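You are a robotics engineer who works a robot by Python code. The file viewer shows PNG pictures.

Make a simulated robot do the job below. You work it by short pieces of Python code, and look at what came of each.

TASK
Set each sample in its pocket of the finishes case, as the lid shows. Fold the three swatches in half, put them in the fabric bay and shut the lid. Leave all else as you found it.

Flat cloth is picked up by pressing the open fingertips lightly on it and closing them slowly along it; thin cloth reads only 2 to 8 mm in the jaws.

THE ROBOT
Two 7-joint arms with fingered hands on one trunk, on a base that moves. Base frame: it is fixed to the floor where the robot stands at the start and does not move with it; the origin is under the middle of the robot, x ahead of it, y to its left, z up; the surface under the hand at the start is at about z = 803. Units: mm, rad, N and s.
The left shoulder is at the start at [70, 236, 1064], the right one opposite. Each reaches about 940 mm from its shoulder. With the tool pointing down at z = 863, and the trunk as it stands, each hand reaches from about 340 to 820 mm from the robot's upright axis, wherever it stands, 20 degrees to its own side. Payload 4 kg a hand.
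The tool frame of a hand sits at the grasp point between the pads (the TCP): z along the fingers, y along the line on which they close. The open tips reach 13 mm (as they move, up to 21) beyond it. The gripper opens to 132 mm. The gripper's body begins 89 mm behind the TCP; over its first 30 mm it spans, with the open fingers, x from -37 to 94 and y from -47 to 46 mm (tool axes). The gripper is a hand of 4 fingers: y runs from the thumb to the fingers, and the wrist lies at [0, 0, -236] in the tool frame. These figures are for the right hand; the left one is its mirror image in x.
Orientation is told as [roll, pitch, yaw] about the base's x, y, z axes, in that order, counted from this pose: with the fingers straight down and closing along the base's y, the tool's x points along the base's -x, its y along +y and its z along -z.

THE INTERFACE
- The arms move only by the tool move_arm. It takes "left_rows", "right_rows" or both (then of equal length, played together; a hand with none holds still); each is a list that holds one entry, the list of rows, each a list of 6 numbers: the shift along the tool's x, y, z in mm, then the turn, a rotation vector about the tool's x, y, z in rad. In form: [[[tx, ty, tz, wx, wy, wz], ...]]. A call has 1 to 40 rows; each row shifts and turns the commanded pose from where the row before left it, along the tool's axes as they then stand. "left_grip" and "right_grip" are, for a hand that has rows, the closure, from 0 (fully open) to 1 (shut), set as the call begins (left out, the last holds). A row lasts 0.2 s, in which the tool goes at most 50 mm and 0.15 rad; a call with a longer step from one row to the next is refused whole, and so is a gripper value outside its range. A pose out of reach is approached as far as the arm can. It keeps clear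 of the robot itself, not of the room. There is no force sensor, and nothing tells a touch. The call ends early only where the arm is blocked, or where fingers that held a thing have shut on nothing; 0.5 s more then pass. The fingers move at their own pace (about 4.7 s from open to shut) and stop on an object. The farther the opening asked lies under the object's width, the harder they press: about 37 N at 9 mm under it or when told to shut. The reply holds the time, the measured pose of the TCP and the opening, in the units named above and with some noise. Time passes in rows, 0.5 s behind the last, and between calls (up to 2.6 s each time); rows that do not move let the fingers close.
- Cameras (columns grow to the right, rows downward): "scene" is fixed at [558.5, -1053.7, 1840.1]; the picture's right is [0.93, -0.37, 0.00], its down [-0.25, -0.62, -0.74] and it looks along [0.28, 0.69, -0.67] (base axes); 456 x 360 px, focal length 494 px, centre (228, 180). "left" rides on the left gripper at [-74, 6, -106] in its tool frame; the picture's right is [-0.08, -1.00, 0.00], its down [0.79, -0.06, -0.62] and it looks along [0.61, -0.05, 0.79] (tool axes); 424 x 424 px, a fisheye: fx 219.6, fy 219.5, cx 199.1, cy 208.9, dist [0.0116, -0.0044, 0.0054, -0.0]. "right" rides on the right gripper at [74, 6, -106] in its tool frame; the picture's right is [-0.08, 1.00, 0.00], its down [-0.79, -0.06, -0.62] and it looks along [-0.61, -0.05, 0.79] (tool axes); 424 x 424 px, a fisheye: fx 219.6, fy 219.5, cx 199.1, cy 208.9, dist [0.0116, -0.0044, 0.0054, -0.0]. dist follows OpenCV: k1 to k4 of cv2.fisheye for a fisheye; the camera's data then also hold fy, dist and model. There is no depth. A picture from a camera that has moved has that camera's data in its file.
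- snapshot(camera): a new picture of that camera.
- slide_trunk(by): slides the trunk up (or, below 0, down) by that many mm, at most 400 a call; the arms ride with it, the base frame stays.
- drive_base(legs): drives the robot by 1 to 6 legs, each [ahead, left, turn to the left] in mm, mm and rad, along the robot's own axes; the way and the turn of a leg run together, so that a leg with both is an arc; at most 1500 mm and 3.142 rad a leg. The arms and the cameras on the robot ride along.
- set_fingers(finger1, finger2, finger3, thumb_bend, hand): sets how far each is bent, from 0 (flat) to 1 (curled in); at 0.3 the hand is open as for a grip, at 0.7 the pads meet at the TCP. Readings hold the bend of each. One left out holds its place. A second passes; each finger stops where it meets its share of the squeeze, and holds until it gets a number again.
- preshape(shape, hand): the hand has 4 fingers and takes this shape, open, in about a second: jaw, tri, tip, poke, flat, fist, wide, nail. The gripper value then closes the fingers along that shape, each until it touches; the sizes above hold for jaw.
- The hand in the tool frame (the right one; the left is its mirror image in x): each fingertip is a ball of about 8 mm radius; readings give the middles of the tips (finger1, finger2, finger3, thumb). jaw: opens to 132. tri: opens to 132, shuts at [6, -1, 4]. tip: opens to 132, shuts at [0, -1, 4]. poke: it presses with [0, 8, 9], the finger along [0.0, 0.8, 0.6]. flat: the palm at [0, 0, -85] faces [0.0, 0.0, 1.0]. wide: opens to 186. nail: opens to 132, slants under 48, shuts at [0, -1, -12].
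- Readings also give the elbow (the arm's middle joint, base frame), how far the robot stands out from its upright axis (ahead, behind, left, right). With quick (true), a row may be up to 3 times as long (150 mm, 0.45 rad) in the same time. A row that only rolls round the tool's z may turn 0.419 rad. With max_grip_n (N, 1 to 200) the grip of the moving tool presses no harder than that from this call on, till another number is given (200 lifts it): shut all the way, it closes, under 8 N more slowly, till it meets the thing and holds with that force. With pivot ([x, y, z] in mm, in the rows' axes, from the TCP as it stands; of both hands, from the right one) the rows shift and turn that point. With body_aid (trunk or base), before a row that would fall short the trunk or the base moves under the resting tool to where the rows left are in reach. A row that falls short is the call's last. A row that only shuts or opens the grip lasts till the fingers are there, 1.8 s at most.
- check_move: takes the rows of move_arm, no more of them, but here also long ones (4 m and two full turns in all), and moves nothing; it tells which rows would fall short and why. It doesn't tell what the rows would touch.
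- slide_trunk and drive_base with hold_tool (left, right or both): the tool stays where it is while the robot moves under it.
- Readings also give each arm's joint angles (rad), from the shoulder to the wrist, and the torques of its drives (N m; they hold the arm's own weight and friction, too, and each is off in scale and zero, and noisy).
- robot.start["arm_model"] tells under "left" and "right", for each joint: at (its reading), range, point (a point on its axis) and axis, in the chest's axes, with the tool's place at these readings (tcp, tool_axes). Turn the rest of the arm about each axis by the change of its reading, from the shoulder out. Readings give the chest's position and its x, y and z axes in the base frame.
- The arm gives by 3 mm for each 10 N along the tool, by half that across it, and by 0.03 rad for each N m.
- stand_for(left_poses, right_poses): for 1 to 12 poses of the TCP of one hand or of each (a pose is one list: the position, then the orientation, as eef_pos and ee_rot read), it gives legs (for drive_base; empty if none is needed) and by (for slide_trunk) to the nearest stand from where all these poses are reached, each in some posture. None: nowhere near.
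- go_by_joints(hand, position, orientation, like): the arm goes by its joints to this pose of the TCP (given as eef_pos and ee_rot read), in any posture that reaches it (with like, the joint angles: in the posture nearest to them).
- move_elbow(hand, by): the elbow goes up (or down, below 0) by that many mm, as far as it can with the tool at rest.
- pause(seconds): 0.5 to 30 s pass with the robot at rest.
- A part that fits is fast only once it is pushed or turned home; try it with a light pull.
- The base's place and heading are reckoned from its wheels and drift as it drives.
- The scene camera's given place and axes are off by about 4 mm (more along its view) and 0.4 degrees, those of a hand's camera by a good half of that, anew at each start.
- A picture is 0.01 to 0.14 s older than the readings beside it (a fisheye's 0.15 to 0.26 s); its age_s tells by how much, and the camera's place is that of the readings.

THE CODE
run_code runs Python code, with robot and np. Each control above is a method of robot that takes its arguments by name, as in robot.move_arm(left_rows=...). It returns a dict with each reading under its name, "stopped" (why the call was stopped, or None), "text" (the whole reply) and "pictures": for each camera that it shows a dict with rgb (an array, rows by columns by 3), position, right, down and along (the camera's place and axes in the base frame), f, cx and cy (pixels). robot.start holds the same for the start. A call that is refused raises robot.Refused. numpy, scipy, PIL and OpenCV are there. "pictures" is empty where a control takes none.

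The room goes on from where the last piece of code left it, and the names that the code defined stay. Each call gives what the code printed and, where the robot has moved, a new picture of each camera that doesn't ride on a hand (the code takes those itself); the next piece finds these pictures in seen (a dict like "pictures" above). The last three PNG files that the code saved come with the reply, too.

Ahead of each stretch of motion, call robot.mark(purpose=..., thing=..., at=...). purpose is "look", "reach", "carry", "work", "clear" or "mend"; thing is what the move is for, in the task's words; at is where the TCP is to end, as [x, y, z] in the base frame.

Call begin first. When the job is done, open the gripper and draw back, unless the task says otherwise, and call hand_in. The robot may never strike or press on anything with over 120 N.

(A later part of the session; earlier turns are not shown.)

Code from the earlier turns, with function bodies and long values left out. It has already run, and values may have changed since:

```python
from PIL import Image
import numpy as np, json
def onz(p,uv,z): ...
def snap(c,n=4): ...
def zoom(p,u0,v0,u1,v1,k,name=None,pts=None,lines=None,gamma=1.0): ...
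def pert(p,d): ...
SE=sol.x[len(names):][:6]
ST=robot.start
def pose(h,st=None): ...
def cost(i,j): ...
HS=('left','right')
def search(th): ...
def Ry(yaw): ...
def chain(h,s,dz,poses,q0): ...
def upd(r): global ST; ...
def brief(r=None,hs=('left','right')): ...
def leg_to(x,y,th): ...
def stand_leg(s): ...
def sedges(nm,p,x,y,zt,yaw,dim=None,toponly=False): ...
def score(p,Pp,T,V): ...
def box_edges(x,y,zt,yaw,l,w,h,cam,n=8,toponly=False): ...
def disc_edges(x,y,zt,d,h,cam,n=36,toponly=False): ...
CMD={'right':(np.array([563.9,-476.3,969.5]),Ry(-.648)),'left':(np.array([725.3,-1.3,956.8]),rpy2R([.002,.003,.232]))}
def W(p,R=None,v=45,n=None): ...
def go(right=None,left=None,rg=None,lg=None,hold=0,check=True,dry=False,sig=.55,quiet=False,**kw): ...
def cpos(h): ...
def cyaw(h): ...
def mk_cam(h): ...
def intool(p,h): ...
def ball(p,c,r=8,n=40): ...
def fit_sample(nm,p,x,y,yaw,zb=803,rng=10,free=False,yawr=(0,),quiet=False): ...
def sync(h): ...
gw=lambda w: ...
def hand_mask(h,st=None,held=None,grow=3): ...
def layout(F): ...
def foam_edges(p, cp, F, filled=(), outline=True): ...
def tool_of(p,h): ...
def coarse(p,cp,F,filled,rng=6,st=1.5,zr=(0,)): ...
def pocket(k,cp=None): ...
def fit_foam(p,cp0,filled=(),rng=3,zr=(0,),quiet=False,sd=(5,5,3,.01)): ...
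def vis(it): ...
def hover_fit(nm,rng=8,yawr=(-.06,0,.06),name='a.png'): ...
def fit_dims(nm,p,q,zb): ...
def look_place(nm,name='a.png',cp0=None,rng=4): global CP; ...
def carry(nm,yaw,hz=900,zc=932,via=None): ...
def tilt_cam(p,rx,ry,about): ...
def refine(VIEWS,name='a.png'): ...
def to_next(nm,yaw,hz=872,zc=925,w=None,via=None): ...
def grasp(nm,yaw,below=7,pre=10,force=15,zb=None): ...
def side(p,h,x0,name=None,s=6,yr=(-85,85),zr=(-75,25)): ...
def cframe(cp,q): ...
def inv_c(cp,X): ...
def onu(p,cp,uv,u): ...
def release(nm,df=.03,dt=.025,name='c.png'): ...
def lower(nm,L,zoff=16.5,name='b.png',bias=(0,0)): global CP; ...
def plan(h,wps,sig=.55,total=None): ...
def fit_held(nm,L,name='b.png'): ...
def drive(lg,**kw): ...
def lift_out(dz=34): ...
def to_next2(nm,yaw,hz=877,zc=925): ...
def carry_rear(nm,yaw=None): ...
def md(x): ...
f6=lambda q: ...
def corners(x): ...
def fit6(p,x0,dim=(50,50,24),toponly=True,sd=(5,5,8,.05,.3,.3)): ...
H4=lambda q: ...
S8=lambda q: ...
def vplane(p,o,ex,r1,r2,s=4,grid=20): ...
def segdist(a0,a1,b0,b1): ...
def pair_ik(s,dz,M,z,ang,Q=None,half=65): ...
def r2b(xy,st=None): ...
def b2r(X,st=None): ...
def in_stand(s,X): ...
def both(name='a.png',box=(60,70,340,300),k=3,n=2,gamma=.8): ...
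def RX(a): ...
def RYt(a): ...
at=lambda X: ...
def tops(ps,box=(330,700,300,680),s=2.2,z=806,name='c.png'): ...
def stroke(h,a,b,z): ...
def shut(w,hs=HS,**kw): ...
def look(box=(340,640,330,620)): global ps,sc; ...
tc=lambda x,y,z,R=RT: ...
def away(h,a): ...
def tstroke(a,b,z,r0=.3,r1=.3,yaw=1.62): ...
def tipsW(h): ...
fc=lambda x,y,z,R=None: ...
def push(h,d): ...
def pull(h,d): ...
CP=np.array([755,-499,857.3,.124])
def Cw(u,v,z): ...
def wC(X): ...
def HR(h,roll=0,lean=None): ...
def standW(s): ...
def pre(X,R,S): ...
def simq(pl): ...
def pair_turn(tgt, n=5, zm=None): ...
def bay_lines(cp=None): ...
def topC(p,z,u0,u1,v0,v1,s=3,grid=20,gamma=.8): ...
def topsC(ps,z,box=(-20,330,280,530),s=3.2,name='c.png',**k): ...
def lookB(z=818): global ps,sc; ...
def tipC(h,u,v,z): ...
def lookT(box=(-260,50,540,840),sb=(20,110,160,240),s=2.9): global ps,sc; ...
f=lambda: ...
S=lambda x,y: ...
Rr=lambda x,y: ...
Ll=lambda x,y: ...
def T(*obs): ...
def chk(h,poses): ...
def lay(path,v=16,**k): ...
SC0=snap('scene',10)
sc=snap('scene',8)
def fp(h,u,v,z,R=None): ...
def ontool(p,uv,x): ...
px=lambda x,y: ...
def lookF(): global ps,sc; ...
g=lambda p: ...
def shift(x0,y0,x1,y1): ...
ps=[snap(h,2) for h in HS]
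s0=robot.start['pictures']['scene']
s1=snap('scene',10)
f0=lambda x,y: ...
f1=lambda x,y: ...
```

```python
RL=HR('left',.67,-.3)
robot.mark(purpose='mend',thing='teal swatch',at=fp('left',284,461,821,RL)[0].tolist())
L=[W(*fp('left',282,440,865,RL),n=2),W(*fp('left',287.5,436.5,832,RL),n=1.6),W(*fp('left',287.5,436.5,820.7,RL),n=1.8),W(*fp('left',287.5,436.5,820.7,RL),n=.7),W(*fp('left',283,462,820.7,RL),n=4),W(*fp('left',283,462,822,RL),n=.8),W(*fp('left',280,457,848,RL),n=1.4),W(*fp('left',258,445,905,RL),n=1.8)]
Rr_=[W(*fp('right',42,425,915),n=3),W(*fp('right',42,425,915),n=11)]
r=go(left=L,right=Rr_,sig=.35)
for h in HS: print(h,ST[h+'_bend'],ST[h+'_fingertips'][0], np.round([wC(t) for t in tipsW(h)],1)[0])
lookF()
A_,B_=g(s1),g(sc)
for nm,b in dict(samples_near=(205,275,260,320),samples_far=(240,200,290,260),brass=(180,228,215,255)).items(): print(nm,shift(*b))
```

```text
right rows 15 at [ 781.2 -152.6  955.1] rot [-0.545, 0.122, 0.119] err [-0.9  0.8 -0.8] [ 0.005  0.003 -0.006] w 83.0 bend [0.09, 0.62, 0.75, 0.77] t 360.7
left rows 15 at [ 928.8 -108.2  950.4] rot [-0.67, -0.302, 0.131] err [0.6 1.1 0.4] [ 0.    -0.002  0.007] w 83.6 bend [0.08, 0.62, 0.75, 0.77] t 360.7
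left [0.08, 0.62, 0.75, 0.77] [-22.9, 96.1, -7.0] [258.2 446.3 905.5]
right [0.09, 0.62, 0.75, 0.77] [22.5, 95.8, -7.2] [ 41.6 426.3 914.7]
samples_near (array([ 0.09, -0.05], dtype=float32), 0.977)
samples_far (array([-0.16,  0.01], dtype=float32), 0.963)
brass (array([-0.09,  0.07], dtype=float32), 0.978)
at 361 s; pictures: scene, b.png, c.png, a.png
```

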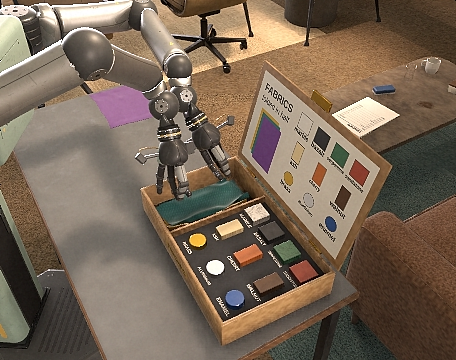

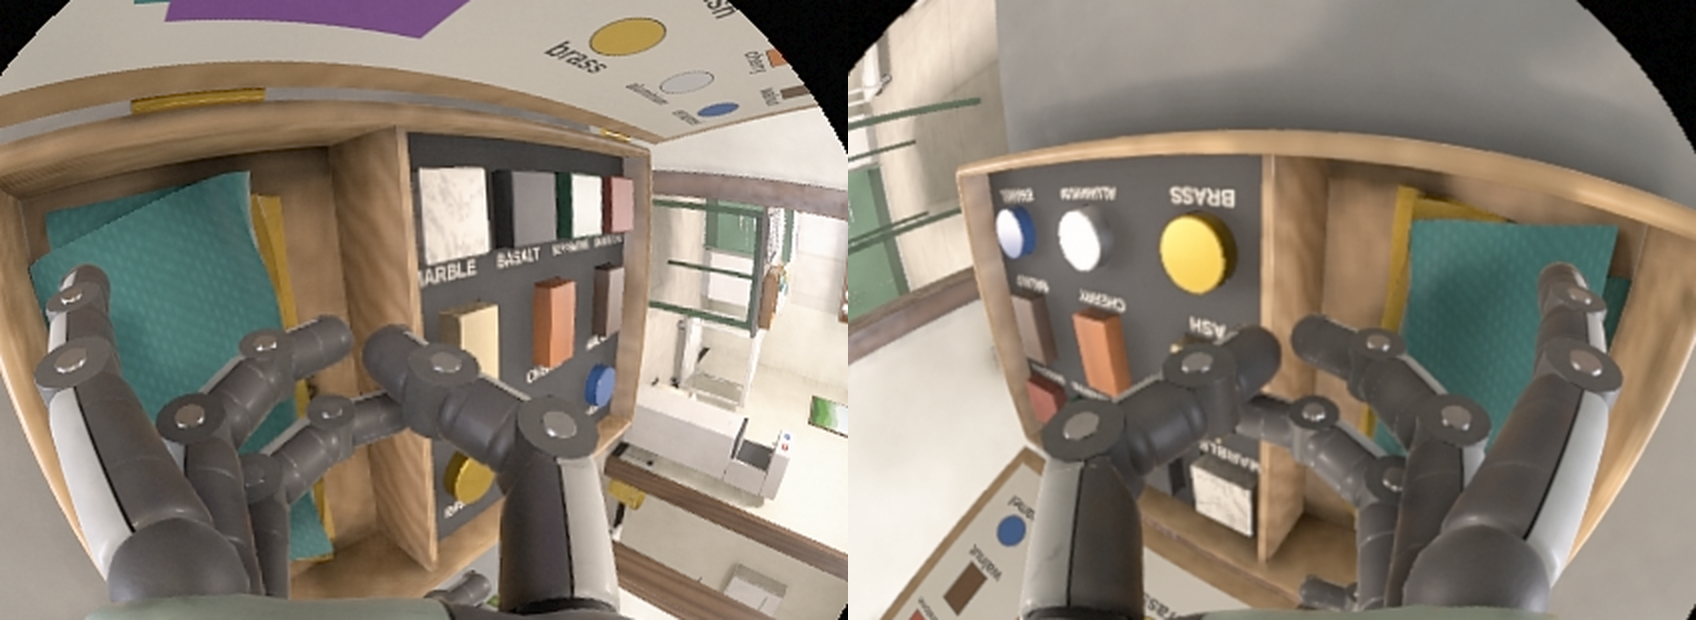

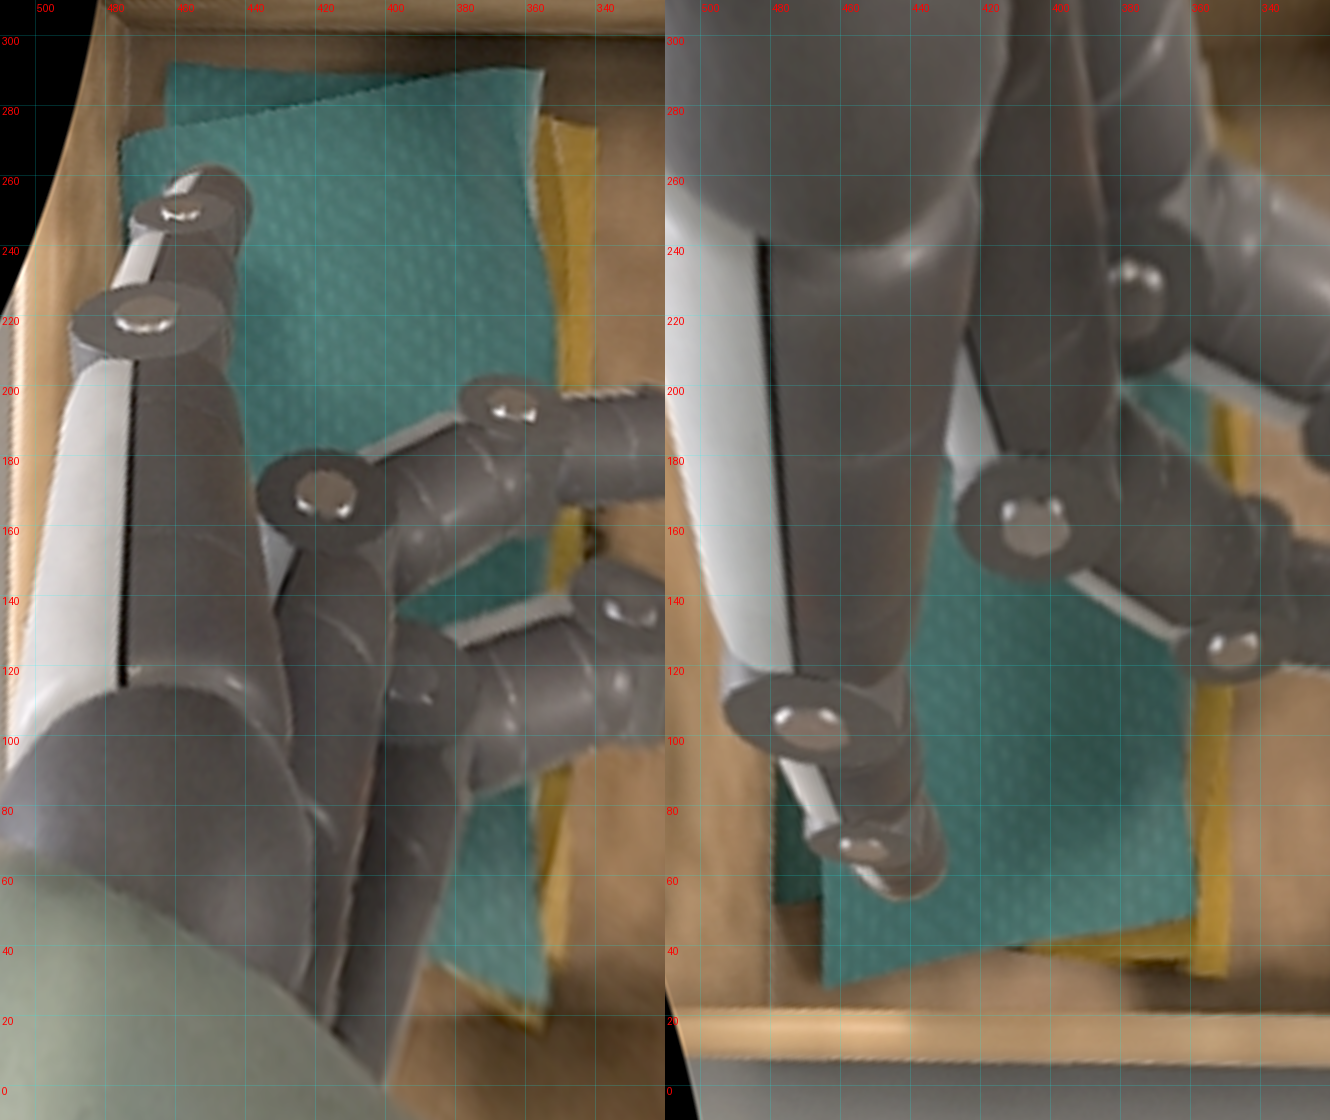

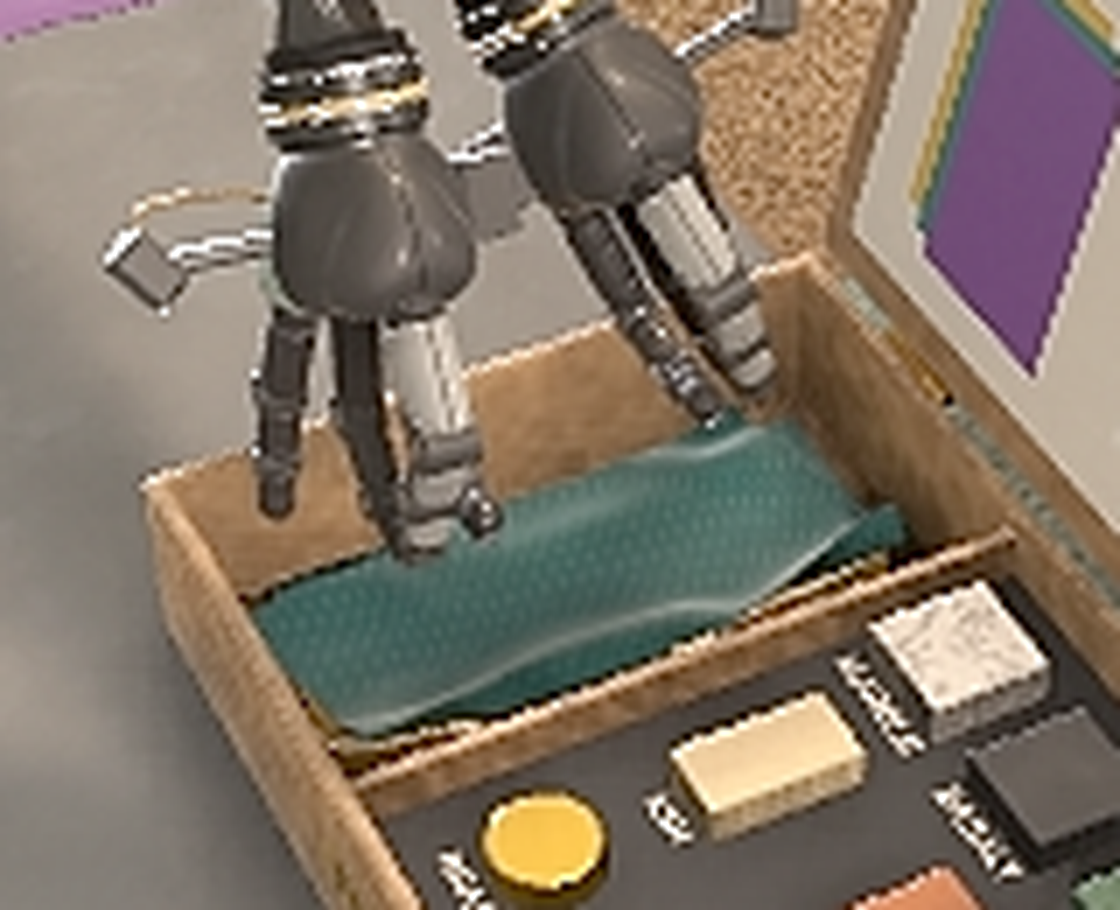

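```python
def HP(roll=0,lean=0,dy=0): return Ry(CP[3]+np.pi/2+dy)@RYt(lean)@RX(roll)
sc=snap('scene',10)
VH={'left':1119,'right':959}
for SPk in [(-350,775,.42),(-350,785,.35),(-350,785,.5),(-345,790,.42)]:
    S_=standW(SPk); a={}
    for h in HS:
        a.update(chk(h,[pre(Cw(143,VH[h],930),HP(),S_),pre(Cw(143,VH[h],817),HP(-.03),S_),pre(Cw(143,VH[h],960),HP(-.1),S_)]))
    print(SPk,robot.check_move(**a)['text'].split('\n')[0][:300])
S_=standW((-350,780,.42))
pl={h:plan(h,[W(*pre(Cw(143,VH[h],930),HP(),S_),n=6),W(*pre(Cw(143,VH[h],817),HP(),S_),n=3)],total=10) for h in HS}
for o in simq(pl): print(round(o[0]),round(o[1],1),np.round(o[2]['left'],2),np.round(o[2]['right'],2))
for h in HS: print(h,[j['range'] for j in robot.start['arm_model'][h]['joints']] if 'joints' in robot.start['arm_model'][h] else list(robot.start['arm_model'][h]))
```

```text
(-350, 775, 0.42) every row is in reach
(-350, 785, 0.35) every row is in reach
(-350, 785, 0.5) every row is in reach
(-345, 790, 0.42) every row is in reach
94 0.0 [ 1.48  0.67 -1.66  1.82 -0.82 -0.4  -1.66] [ 2.04 -0.25 -2.28  1.56 -1.29  0.34  1.  ]
100 0.0 [ 1.51  0.62 -1.64  1.79 -0.98 -0.36 -1.47] [ 2.05 -0.18 -2.26  1.62 -1.22  0.32  0.92]
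109 0.0 [ 1.54  0.56 -1.63  1.73 -1.13 -0.3  -1.31] [ 2.05 -0.1  -2.25  1.66 -1.14  0.3   0.82]
121 0.0 [ 1.56  0.51 -1.62  1.65 -1.26 -0.22 -1.18] [ 2.05 -0.03 -2.25  1.69 -1.06  0.3   0.71]
135 0.0 [ 1.57  0.45 -1.62  1.56 -1.36 -0.13 -1.09] [ 2.04  0.03 -2.25  1.7  -0.99  0.32  0.58]
150 0.0 [ 1.59  0.4  -1.65  1.45 -1.44 -0.03 -1.02] [ 2.02  0.09 -2.26  1.69 -0.92  0.35  0.46]
159 0.0 [ 1.59  0.36 -1.71  1.37 -1.44  0.04 -0.98] [ 1.97  0.1  -2.28  1.66 -0.87  0.34  0.39]
160 0.0 [ 1.53  0.34 -1.74  1.32 -1.38  0.01 -1.  ] [ 1.9   0.08 -2.32  1.62 -0.84  0.29  0.38]
160 0.0 [ 1.47  0.32 -1.78  1.27 -1.32 -0.02 -1.03] [ 1.82  0.05 -2.35  1.57 -0.8   0.25  0.37]
160 0.0 [ 1.45  0.31 -1.79  1.24 -1.29 -0.03 -1.05] [ 1.79  0.04 -2.36  1.55 -0.79  0.23  0.36]
left ['at', 'range', 'point', 'axis', 'slides', 'tcp', 'tool_axes']
right ['at', 'range', 'point', 'axis', 'slides', 'tcp', 'tool_axes']
at 361 s; pictures: scene
```

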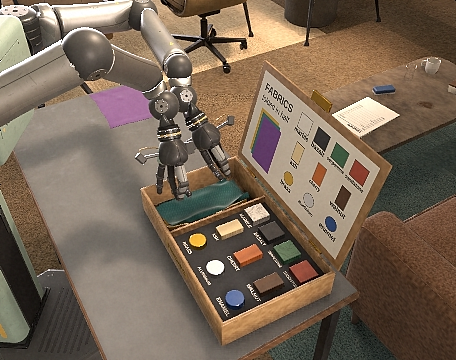

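```python
SPk=(-350,780,.42); S_=standW(SPk)
robot.mark(purpose='reach',thing='purple swatch',at=Cw(143,1039,935).tolist())
for h in HS: upd(robot.set_fingers(finger1=.7,finger2=.7,finger3=.7,thumb_bend=.47,hand=h))
r=go(**{h:[W(*pre(Cw(143,VH[h],935),HP(),S_),n=5)] for h in HS})
if r and not r['stopped']:
    drive(leg_to(*S_))
for h in HS: print(h,np.round(wC(pose(h)[0]),1),ST[h+'_bend'],ST[h+'_fingertips'])
def lookP(s=2.7,box=(20,330,880,1200),z=806):
    global ps,sc
    ps=[snap(h,6) for h in HS]
    Image.fromarray(np.concatenate([np.array(zoom(p,90,90,310,330,4,gamma=.9)) for p in ps],1)).save('b.png')
    topsC(ps,z,box,s,gamma=.9)
    sc=snap('scene',8); zoom(sc,70,40,200,150,8,'a.png',gamma=.9)
lookP()
```

```text
right rows 9 at [ 788.7 -135.   934.5] rot [0.002, 0.0, 0.714] err [-0.   1.7 -0.5] [ 0.002  0.001 -0.008] w 45.4 bend [0.7, 0.7, 0.7, 0.48] t 366.2
left rows 9 at [909.8 -30.1 934.5] rot [0.004, -0.002, 0.729] err [ 1.   0.9 -0.5] [0.004 0.001 0.007] w 45.0 bend [0.7, 0.69, 0.7, 0.47] t 366.2
left [753.5, 628.0, 934.9] [0.004, -0.002, 1.705] cmd rot [0.    0.    1.693] w 45.0
right [772.6, 468.7, 934.3] [0.003, 0.0, 1.691] cmd rot [0.    0.    1.693] w 45.4
base [310.7, 226.2, 0.542] t 369.3
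left [ 137.9 1118.5  934.9] [0.7, 0.69, 0.7, 0.47] [[-22.8, 8.2, 6.6], [-0.1, 10.0, 5.4], [22.9, 7.3, 5.6], [-0.1, -47.7, 3.8]]
right [137.2 958.1 934.3] [0.7, 0.7, 0.7, 0.48] [[22.5, 9.3, 4.4], [0.1, 8.2, 4.4], [-23.2, 8.1, 5.4], [0.5, -47.1, 4.1]]
at 369 s; pictures: scene, b.png, c.png, a.png
```

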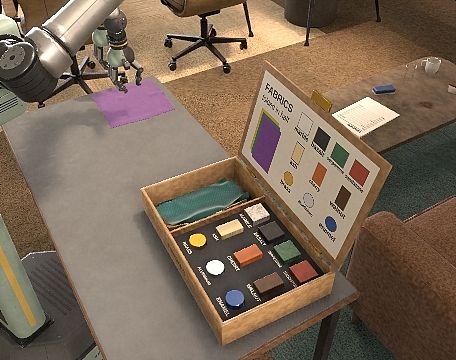

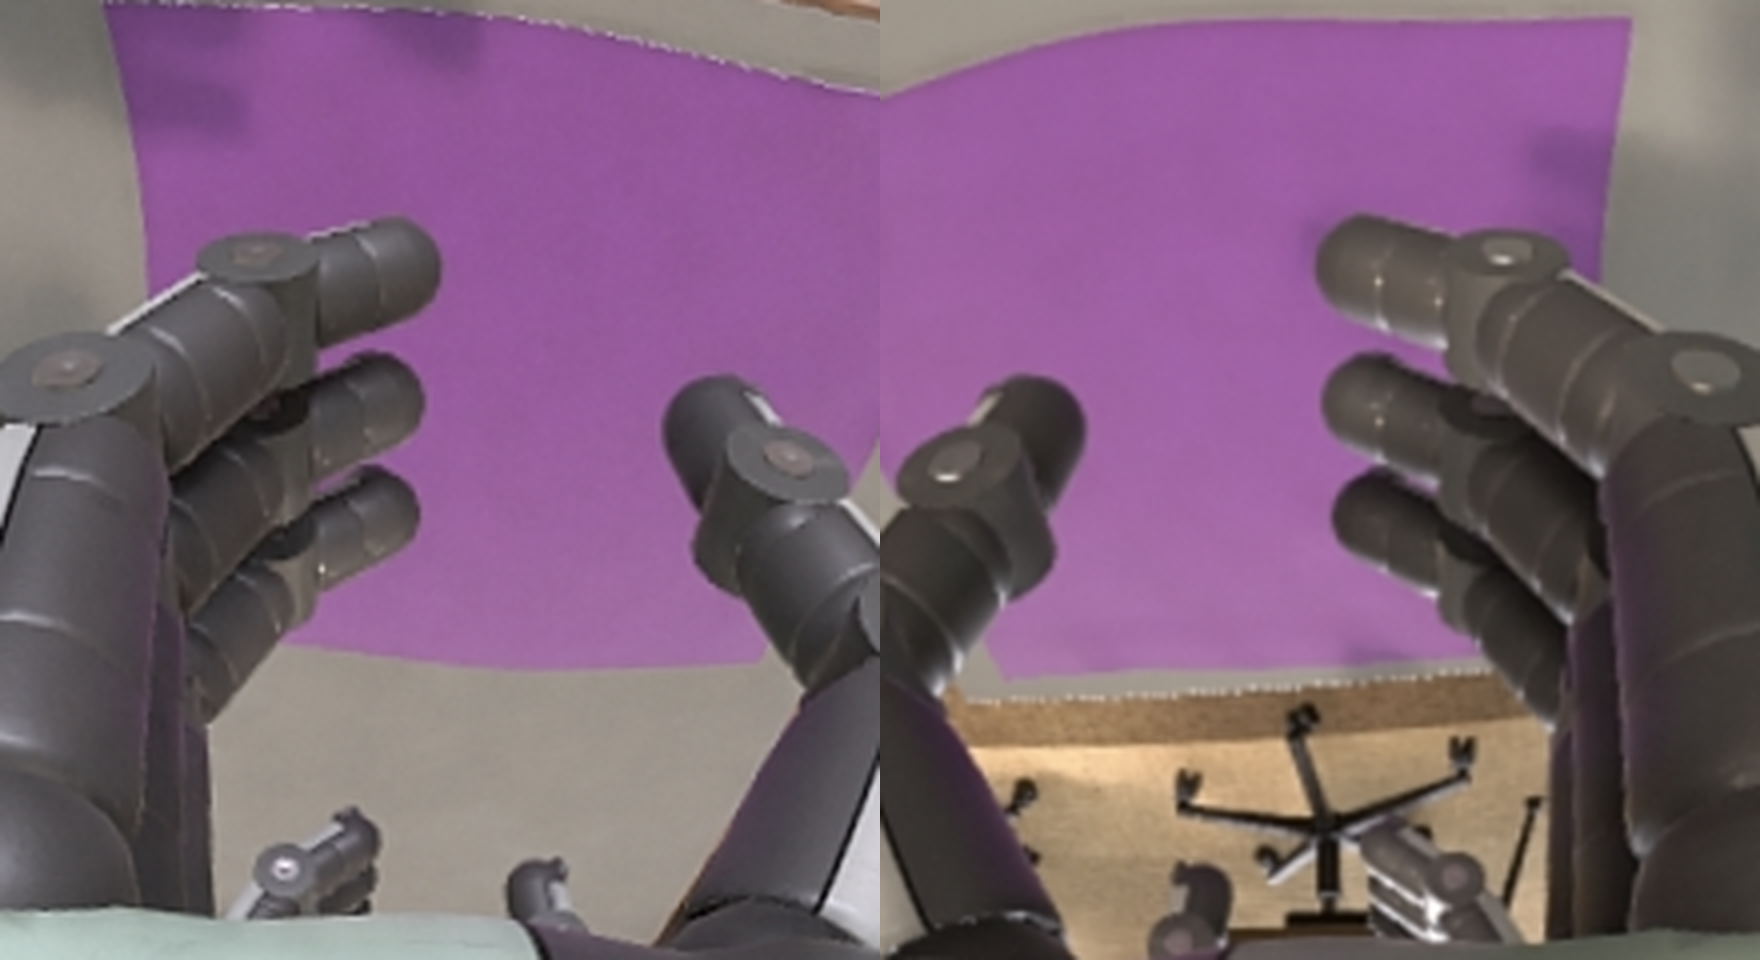

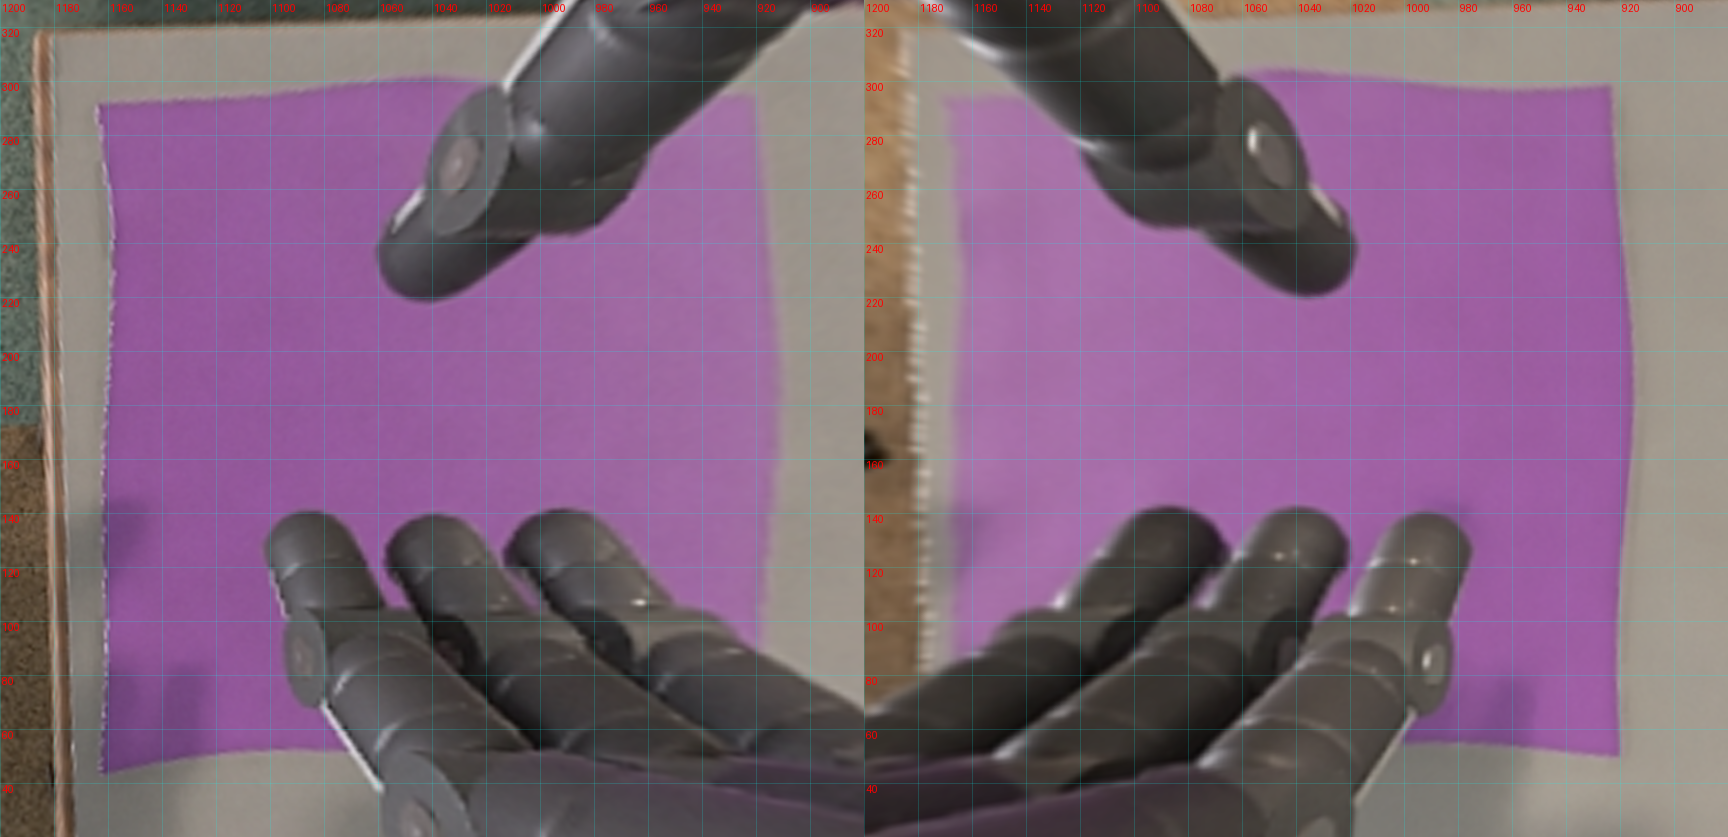

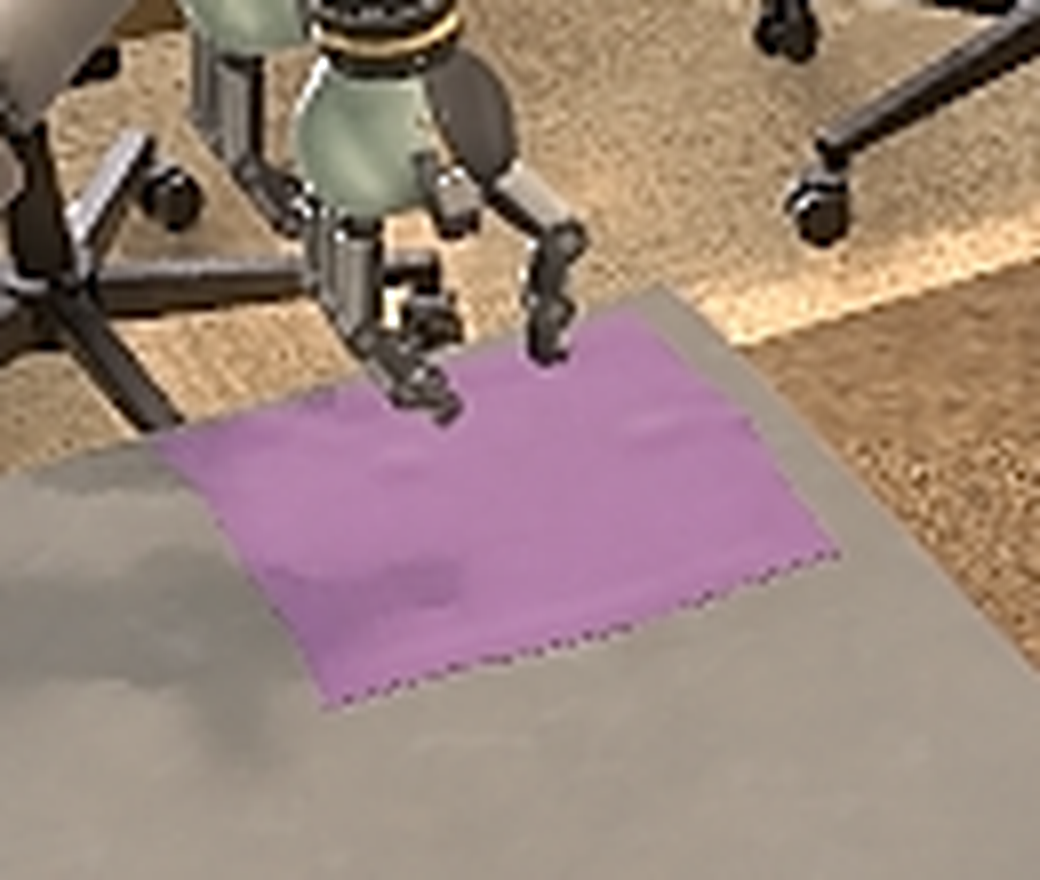

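```python
VH={'left':1116.5,'right':960.5}; UP={'left':142,'right':144.7}; ROL={'left':-.04,'right':-.025}; ZP={'left':817.8,'right':817.2}
robot.mark(purpose='reach',thing='purple swatch',at=Cw(143,1039,818).tolist())
r=go(**{h:[W(Cw(UP[h],VH[h],835),HP(ROL[h]),v=30),W(Cw(UP[h],VH[h],ZP[h]),HP(ROL[h]),v=7)] for h in HS})
for h in HS: print(h,np.round(wC(pose(h)[0]),1),np.round([wC(t) for t in tipsW(h)],1))
lookP()
```

```text
right rows 8 at [778.8 472.5 819.1] rot [0.023, -0.001, 1.689] err [-1.   0.5  1.9] [ 0.001 -0.002 -0.006] w 45.2 bend [0.7, 0.7, 0.7, 0.47] t 371.5
left rows 8 at [757.8 627.5 820.6] rot [0.03, -0.005, 1.705] err [-0.   1.   2.8] [ 0.006 -0.009  0.01 ] w 44.8 bend [0.7, 0.69, 0.7, 0.48] t 371.5
left [ 142.1 1117.5  820.6] [[ 133.5 1140.2  814.4]
 [ 131.9 1117.6  815.5]
 [ 134.9 1094.5  815.1]
 [ 189.  1118.   815.2]]
right [143.8 961.1 819.1] [[135.3 938.1 814.2]
 [135.5 961.  814.9]
 [135.7 984.4 813.9]
 [190.7 960.4 813.9]]
at 371 s; pictures: scene, b.png, c.png, a.png
```

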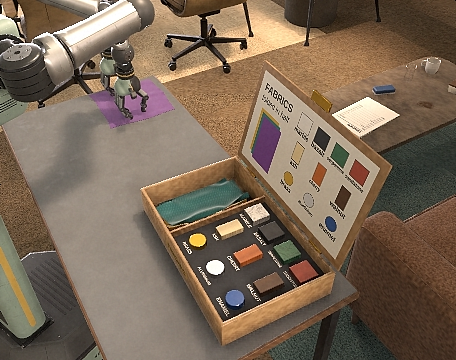

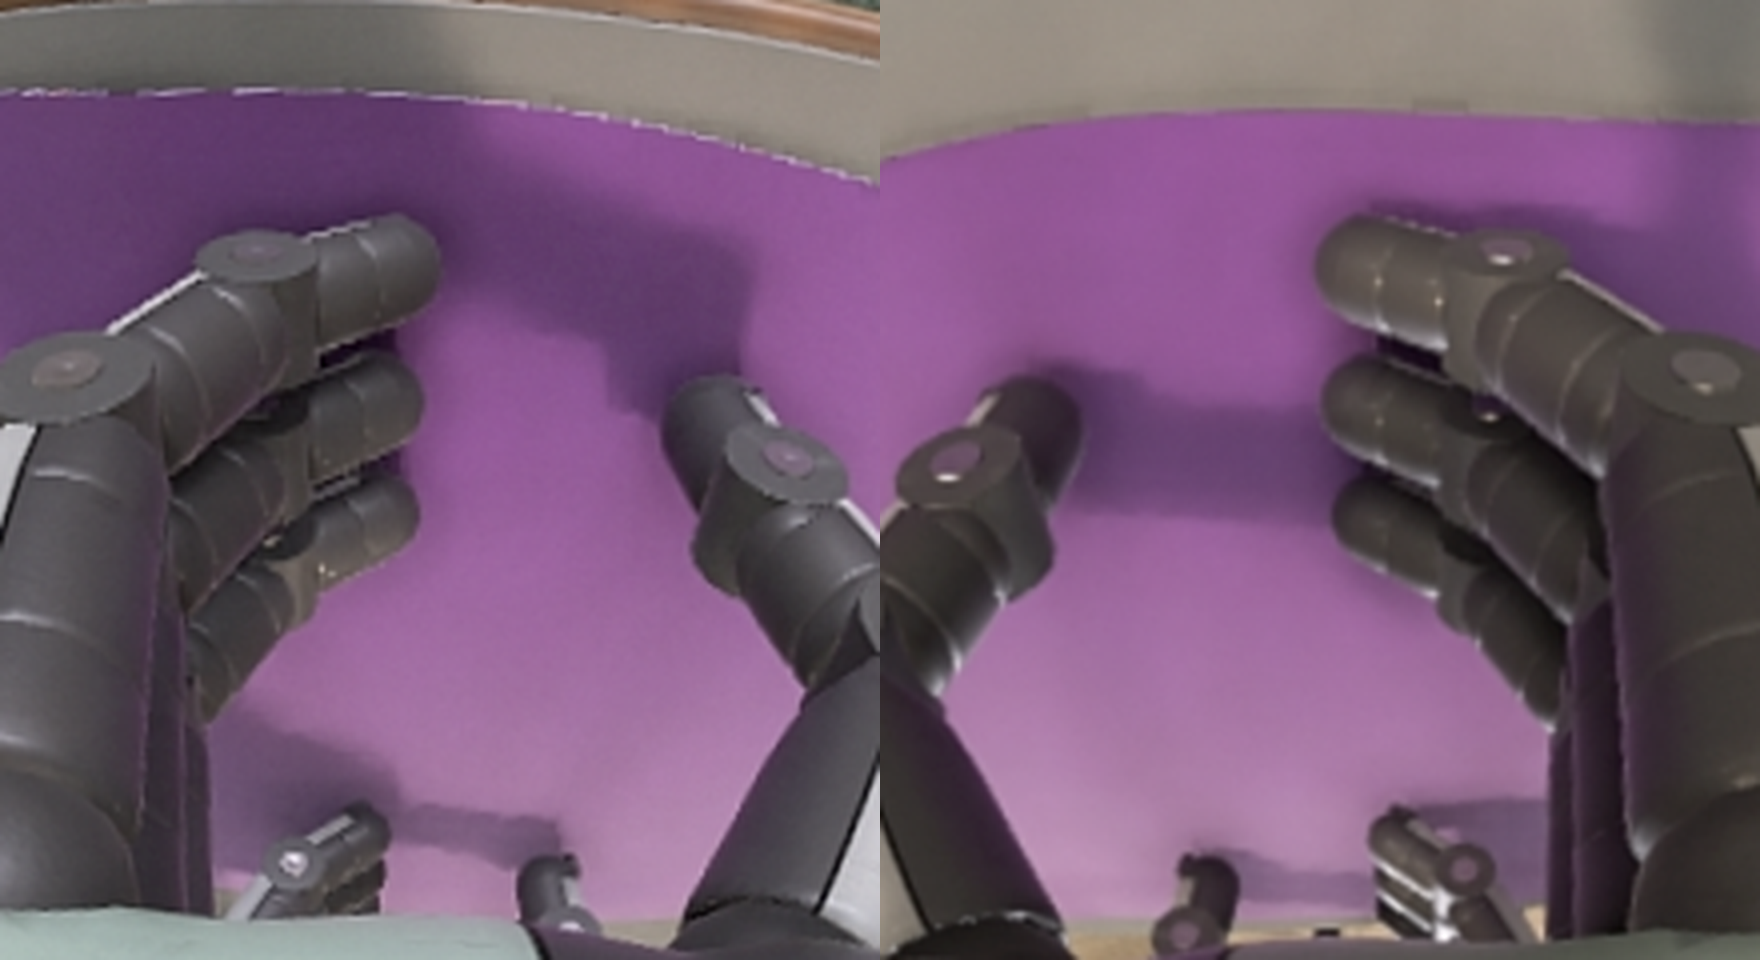

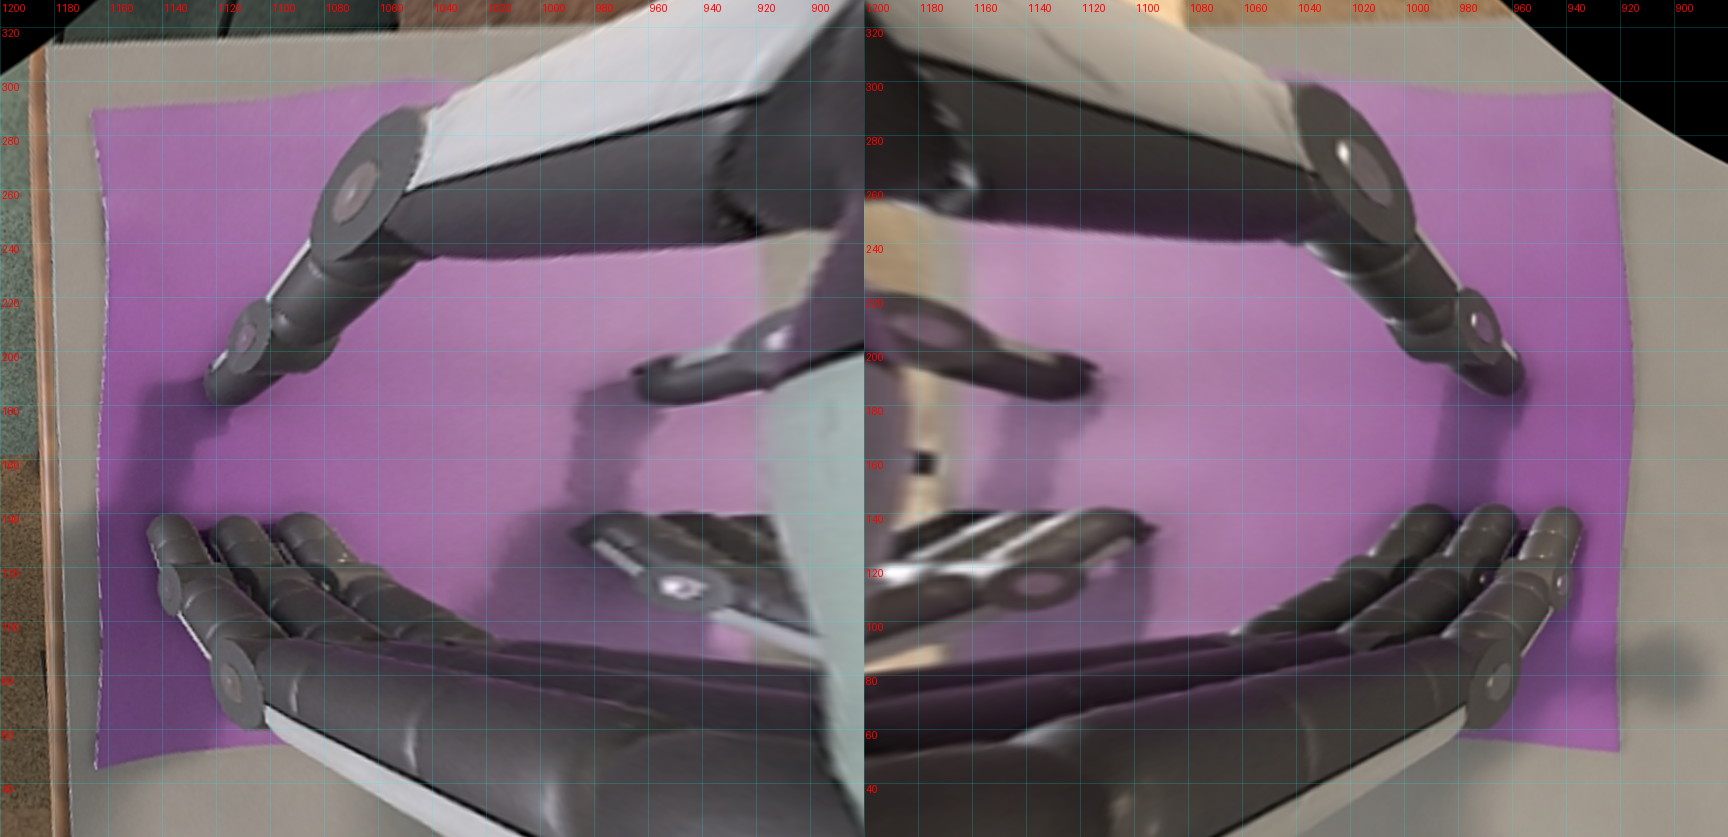

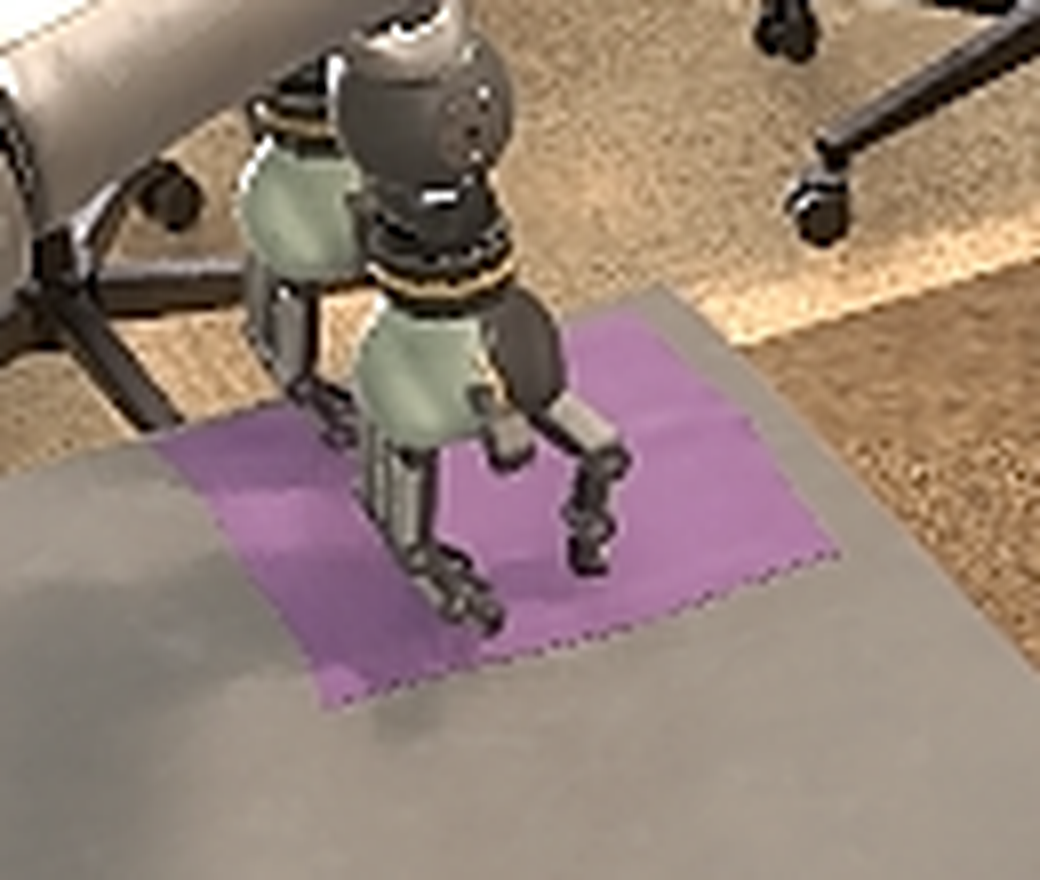

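```python
robot.mark(purpose='work',thing='purple swatch',at=CMD['right'][0].tolist())
upd(robot.set_fingers(thumb_bend=.62,hand='right'))
for h in HS: print(h,ST[h+'_bend'],np.round(wC(pose(h)[0]),1),np.round([wC(t) for t in tipsW(h)],1))
lookP()
```

```text
left [0.7, 0.69, 0.7, 0.48] [ 142.6 1117.5  820.6] [[ 134.  1140.3  814.3]
 [ 132.4 1117.5  815.5]
 [ 135.4 1094.6  815.2]
 [ 189.5 1118.   815.1]]
right [0.7, 0.7, 0.7, 0.59] [147.3 961.  819.8] [[138.4 936.9 814.6]
 [139.  960.9 815.5]
 [139.3 984.2 814.6]
 [177.6 961.  814.4]]
at 373 s; pictures: scene, b.png, c.png, a.png
```

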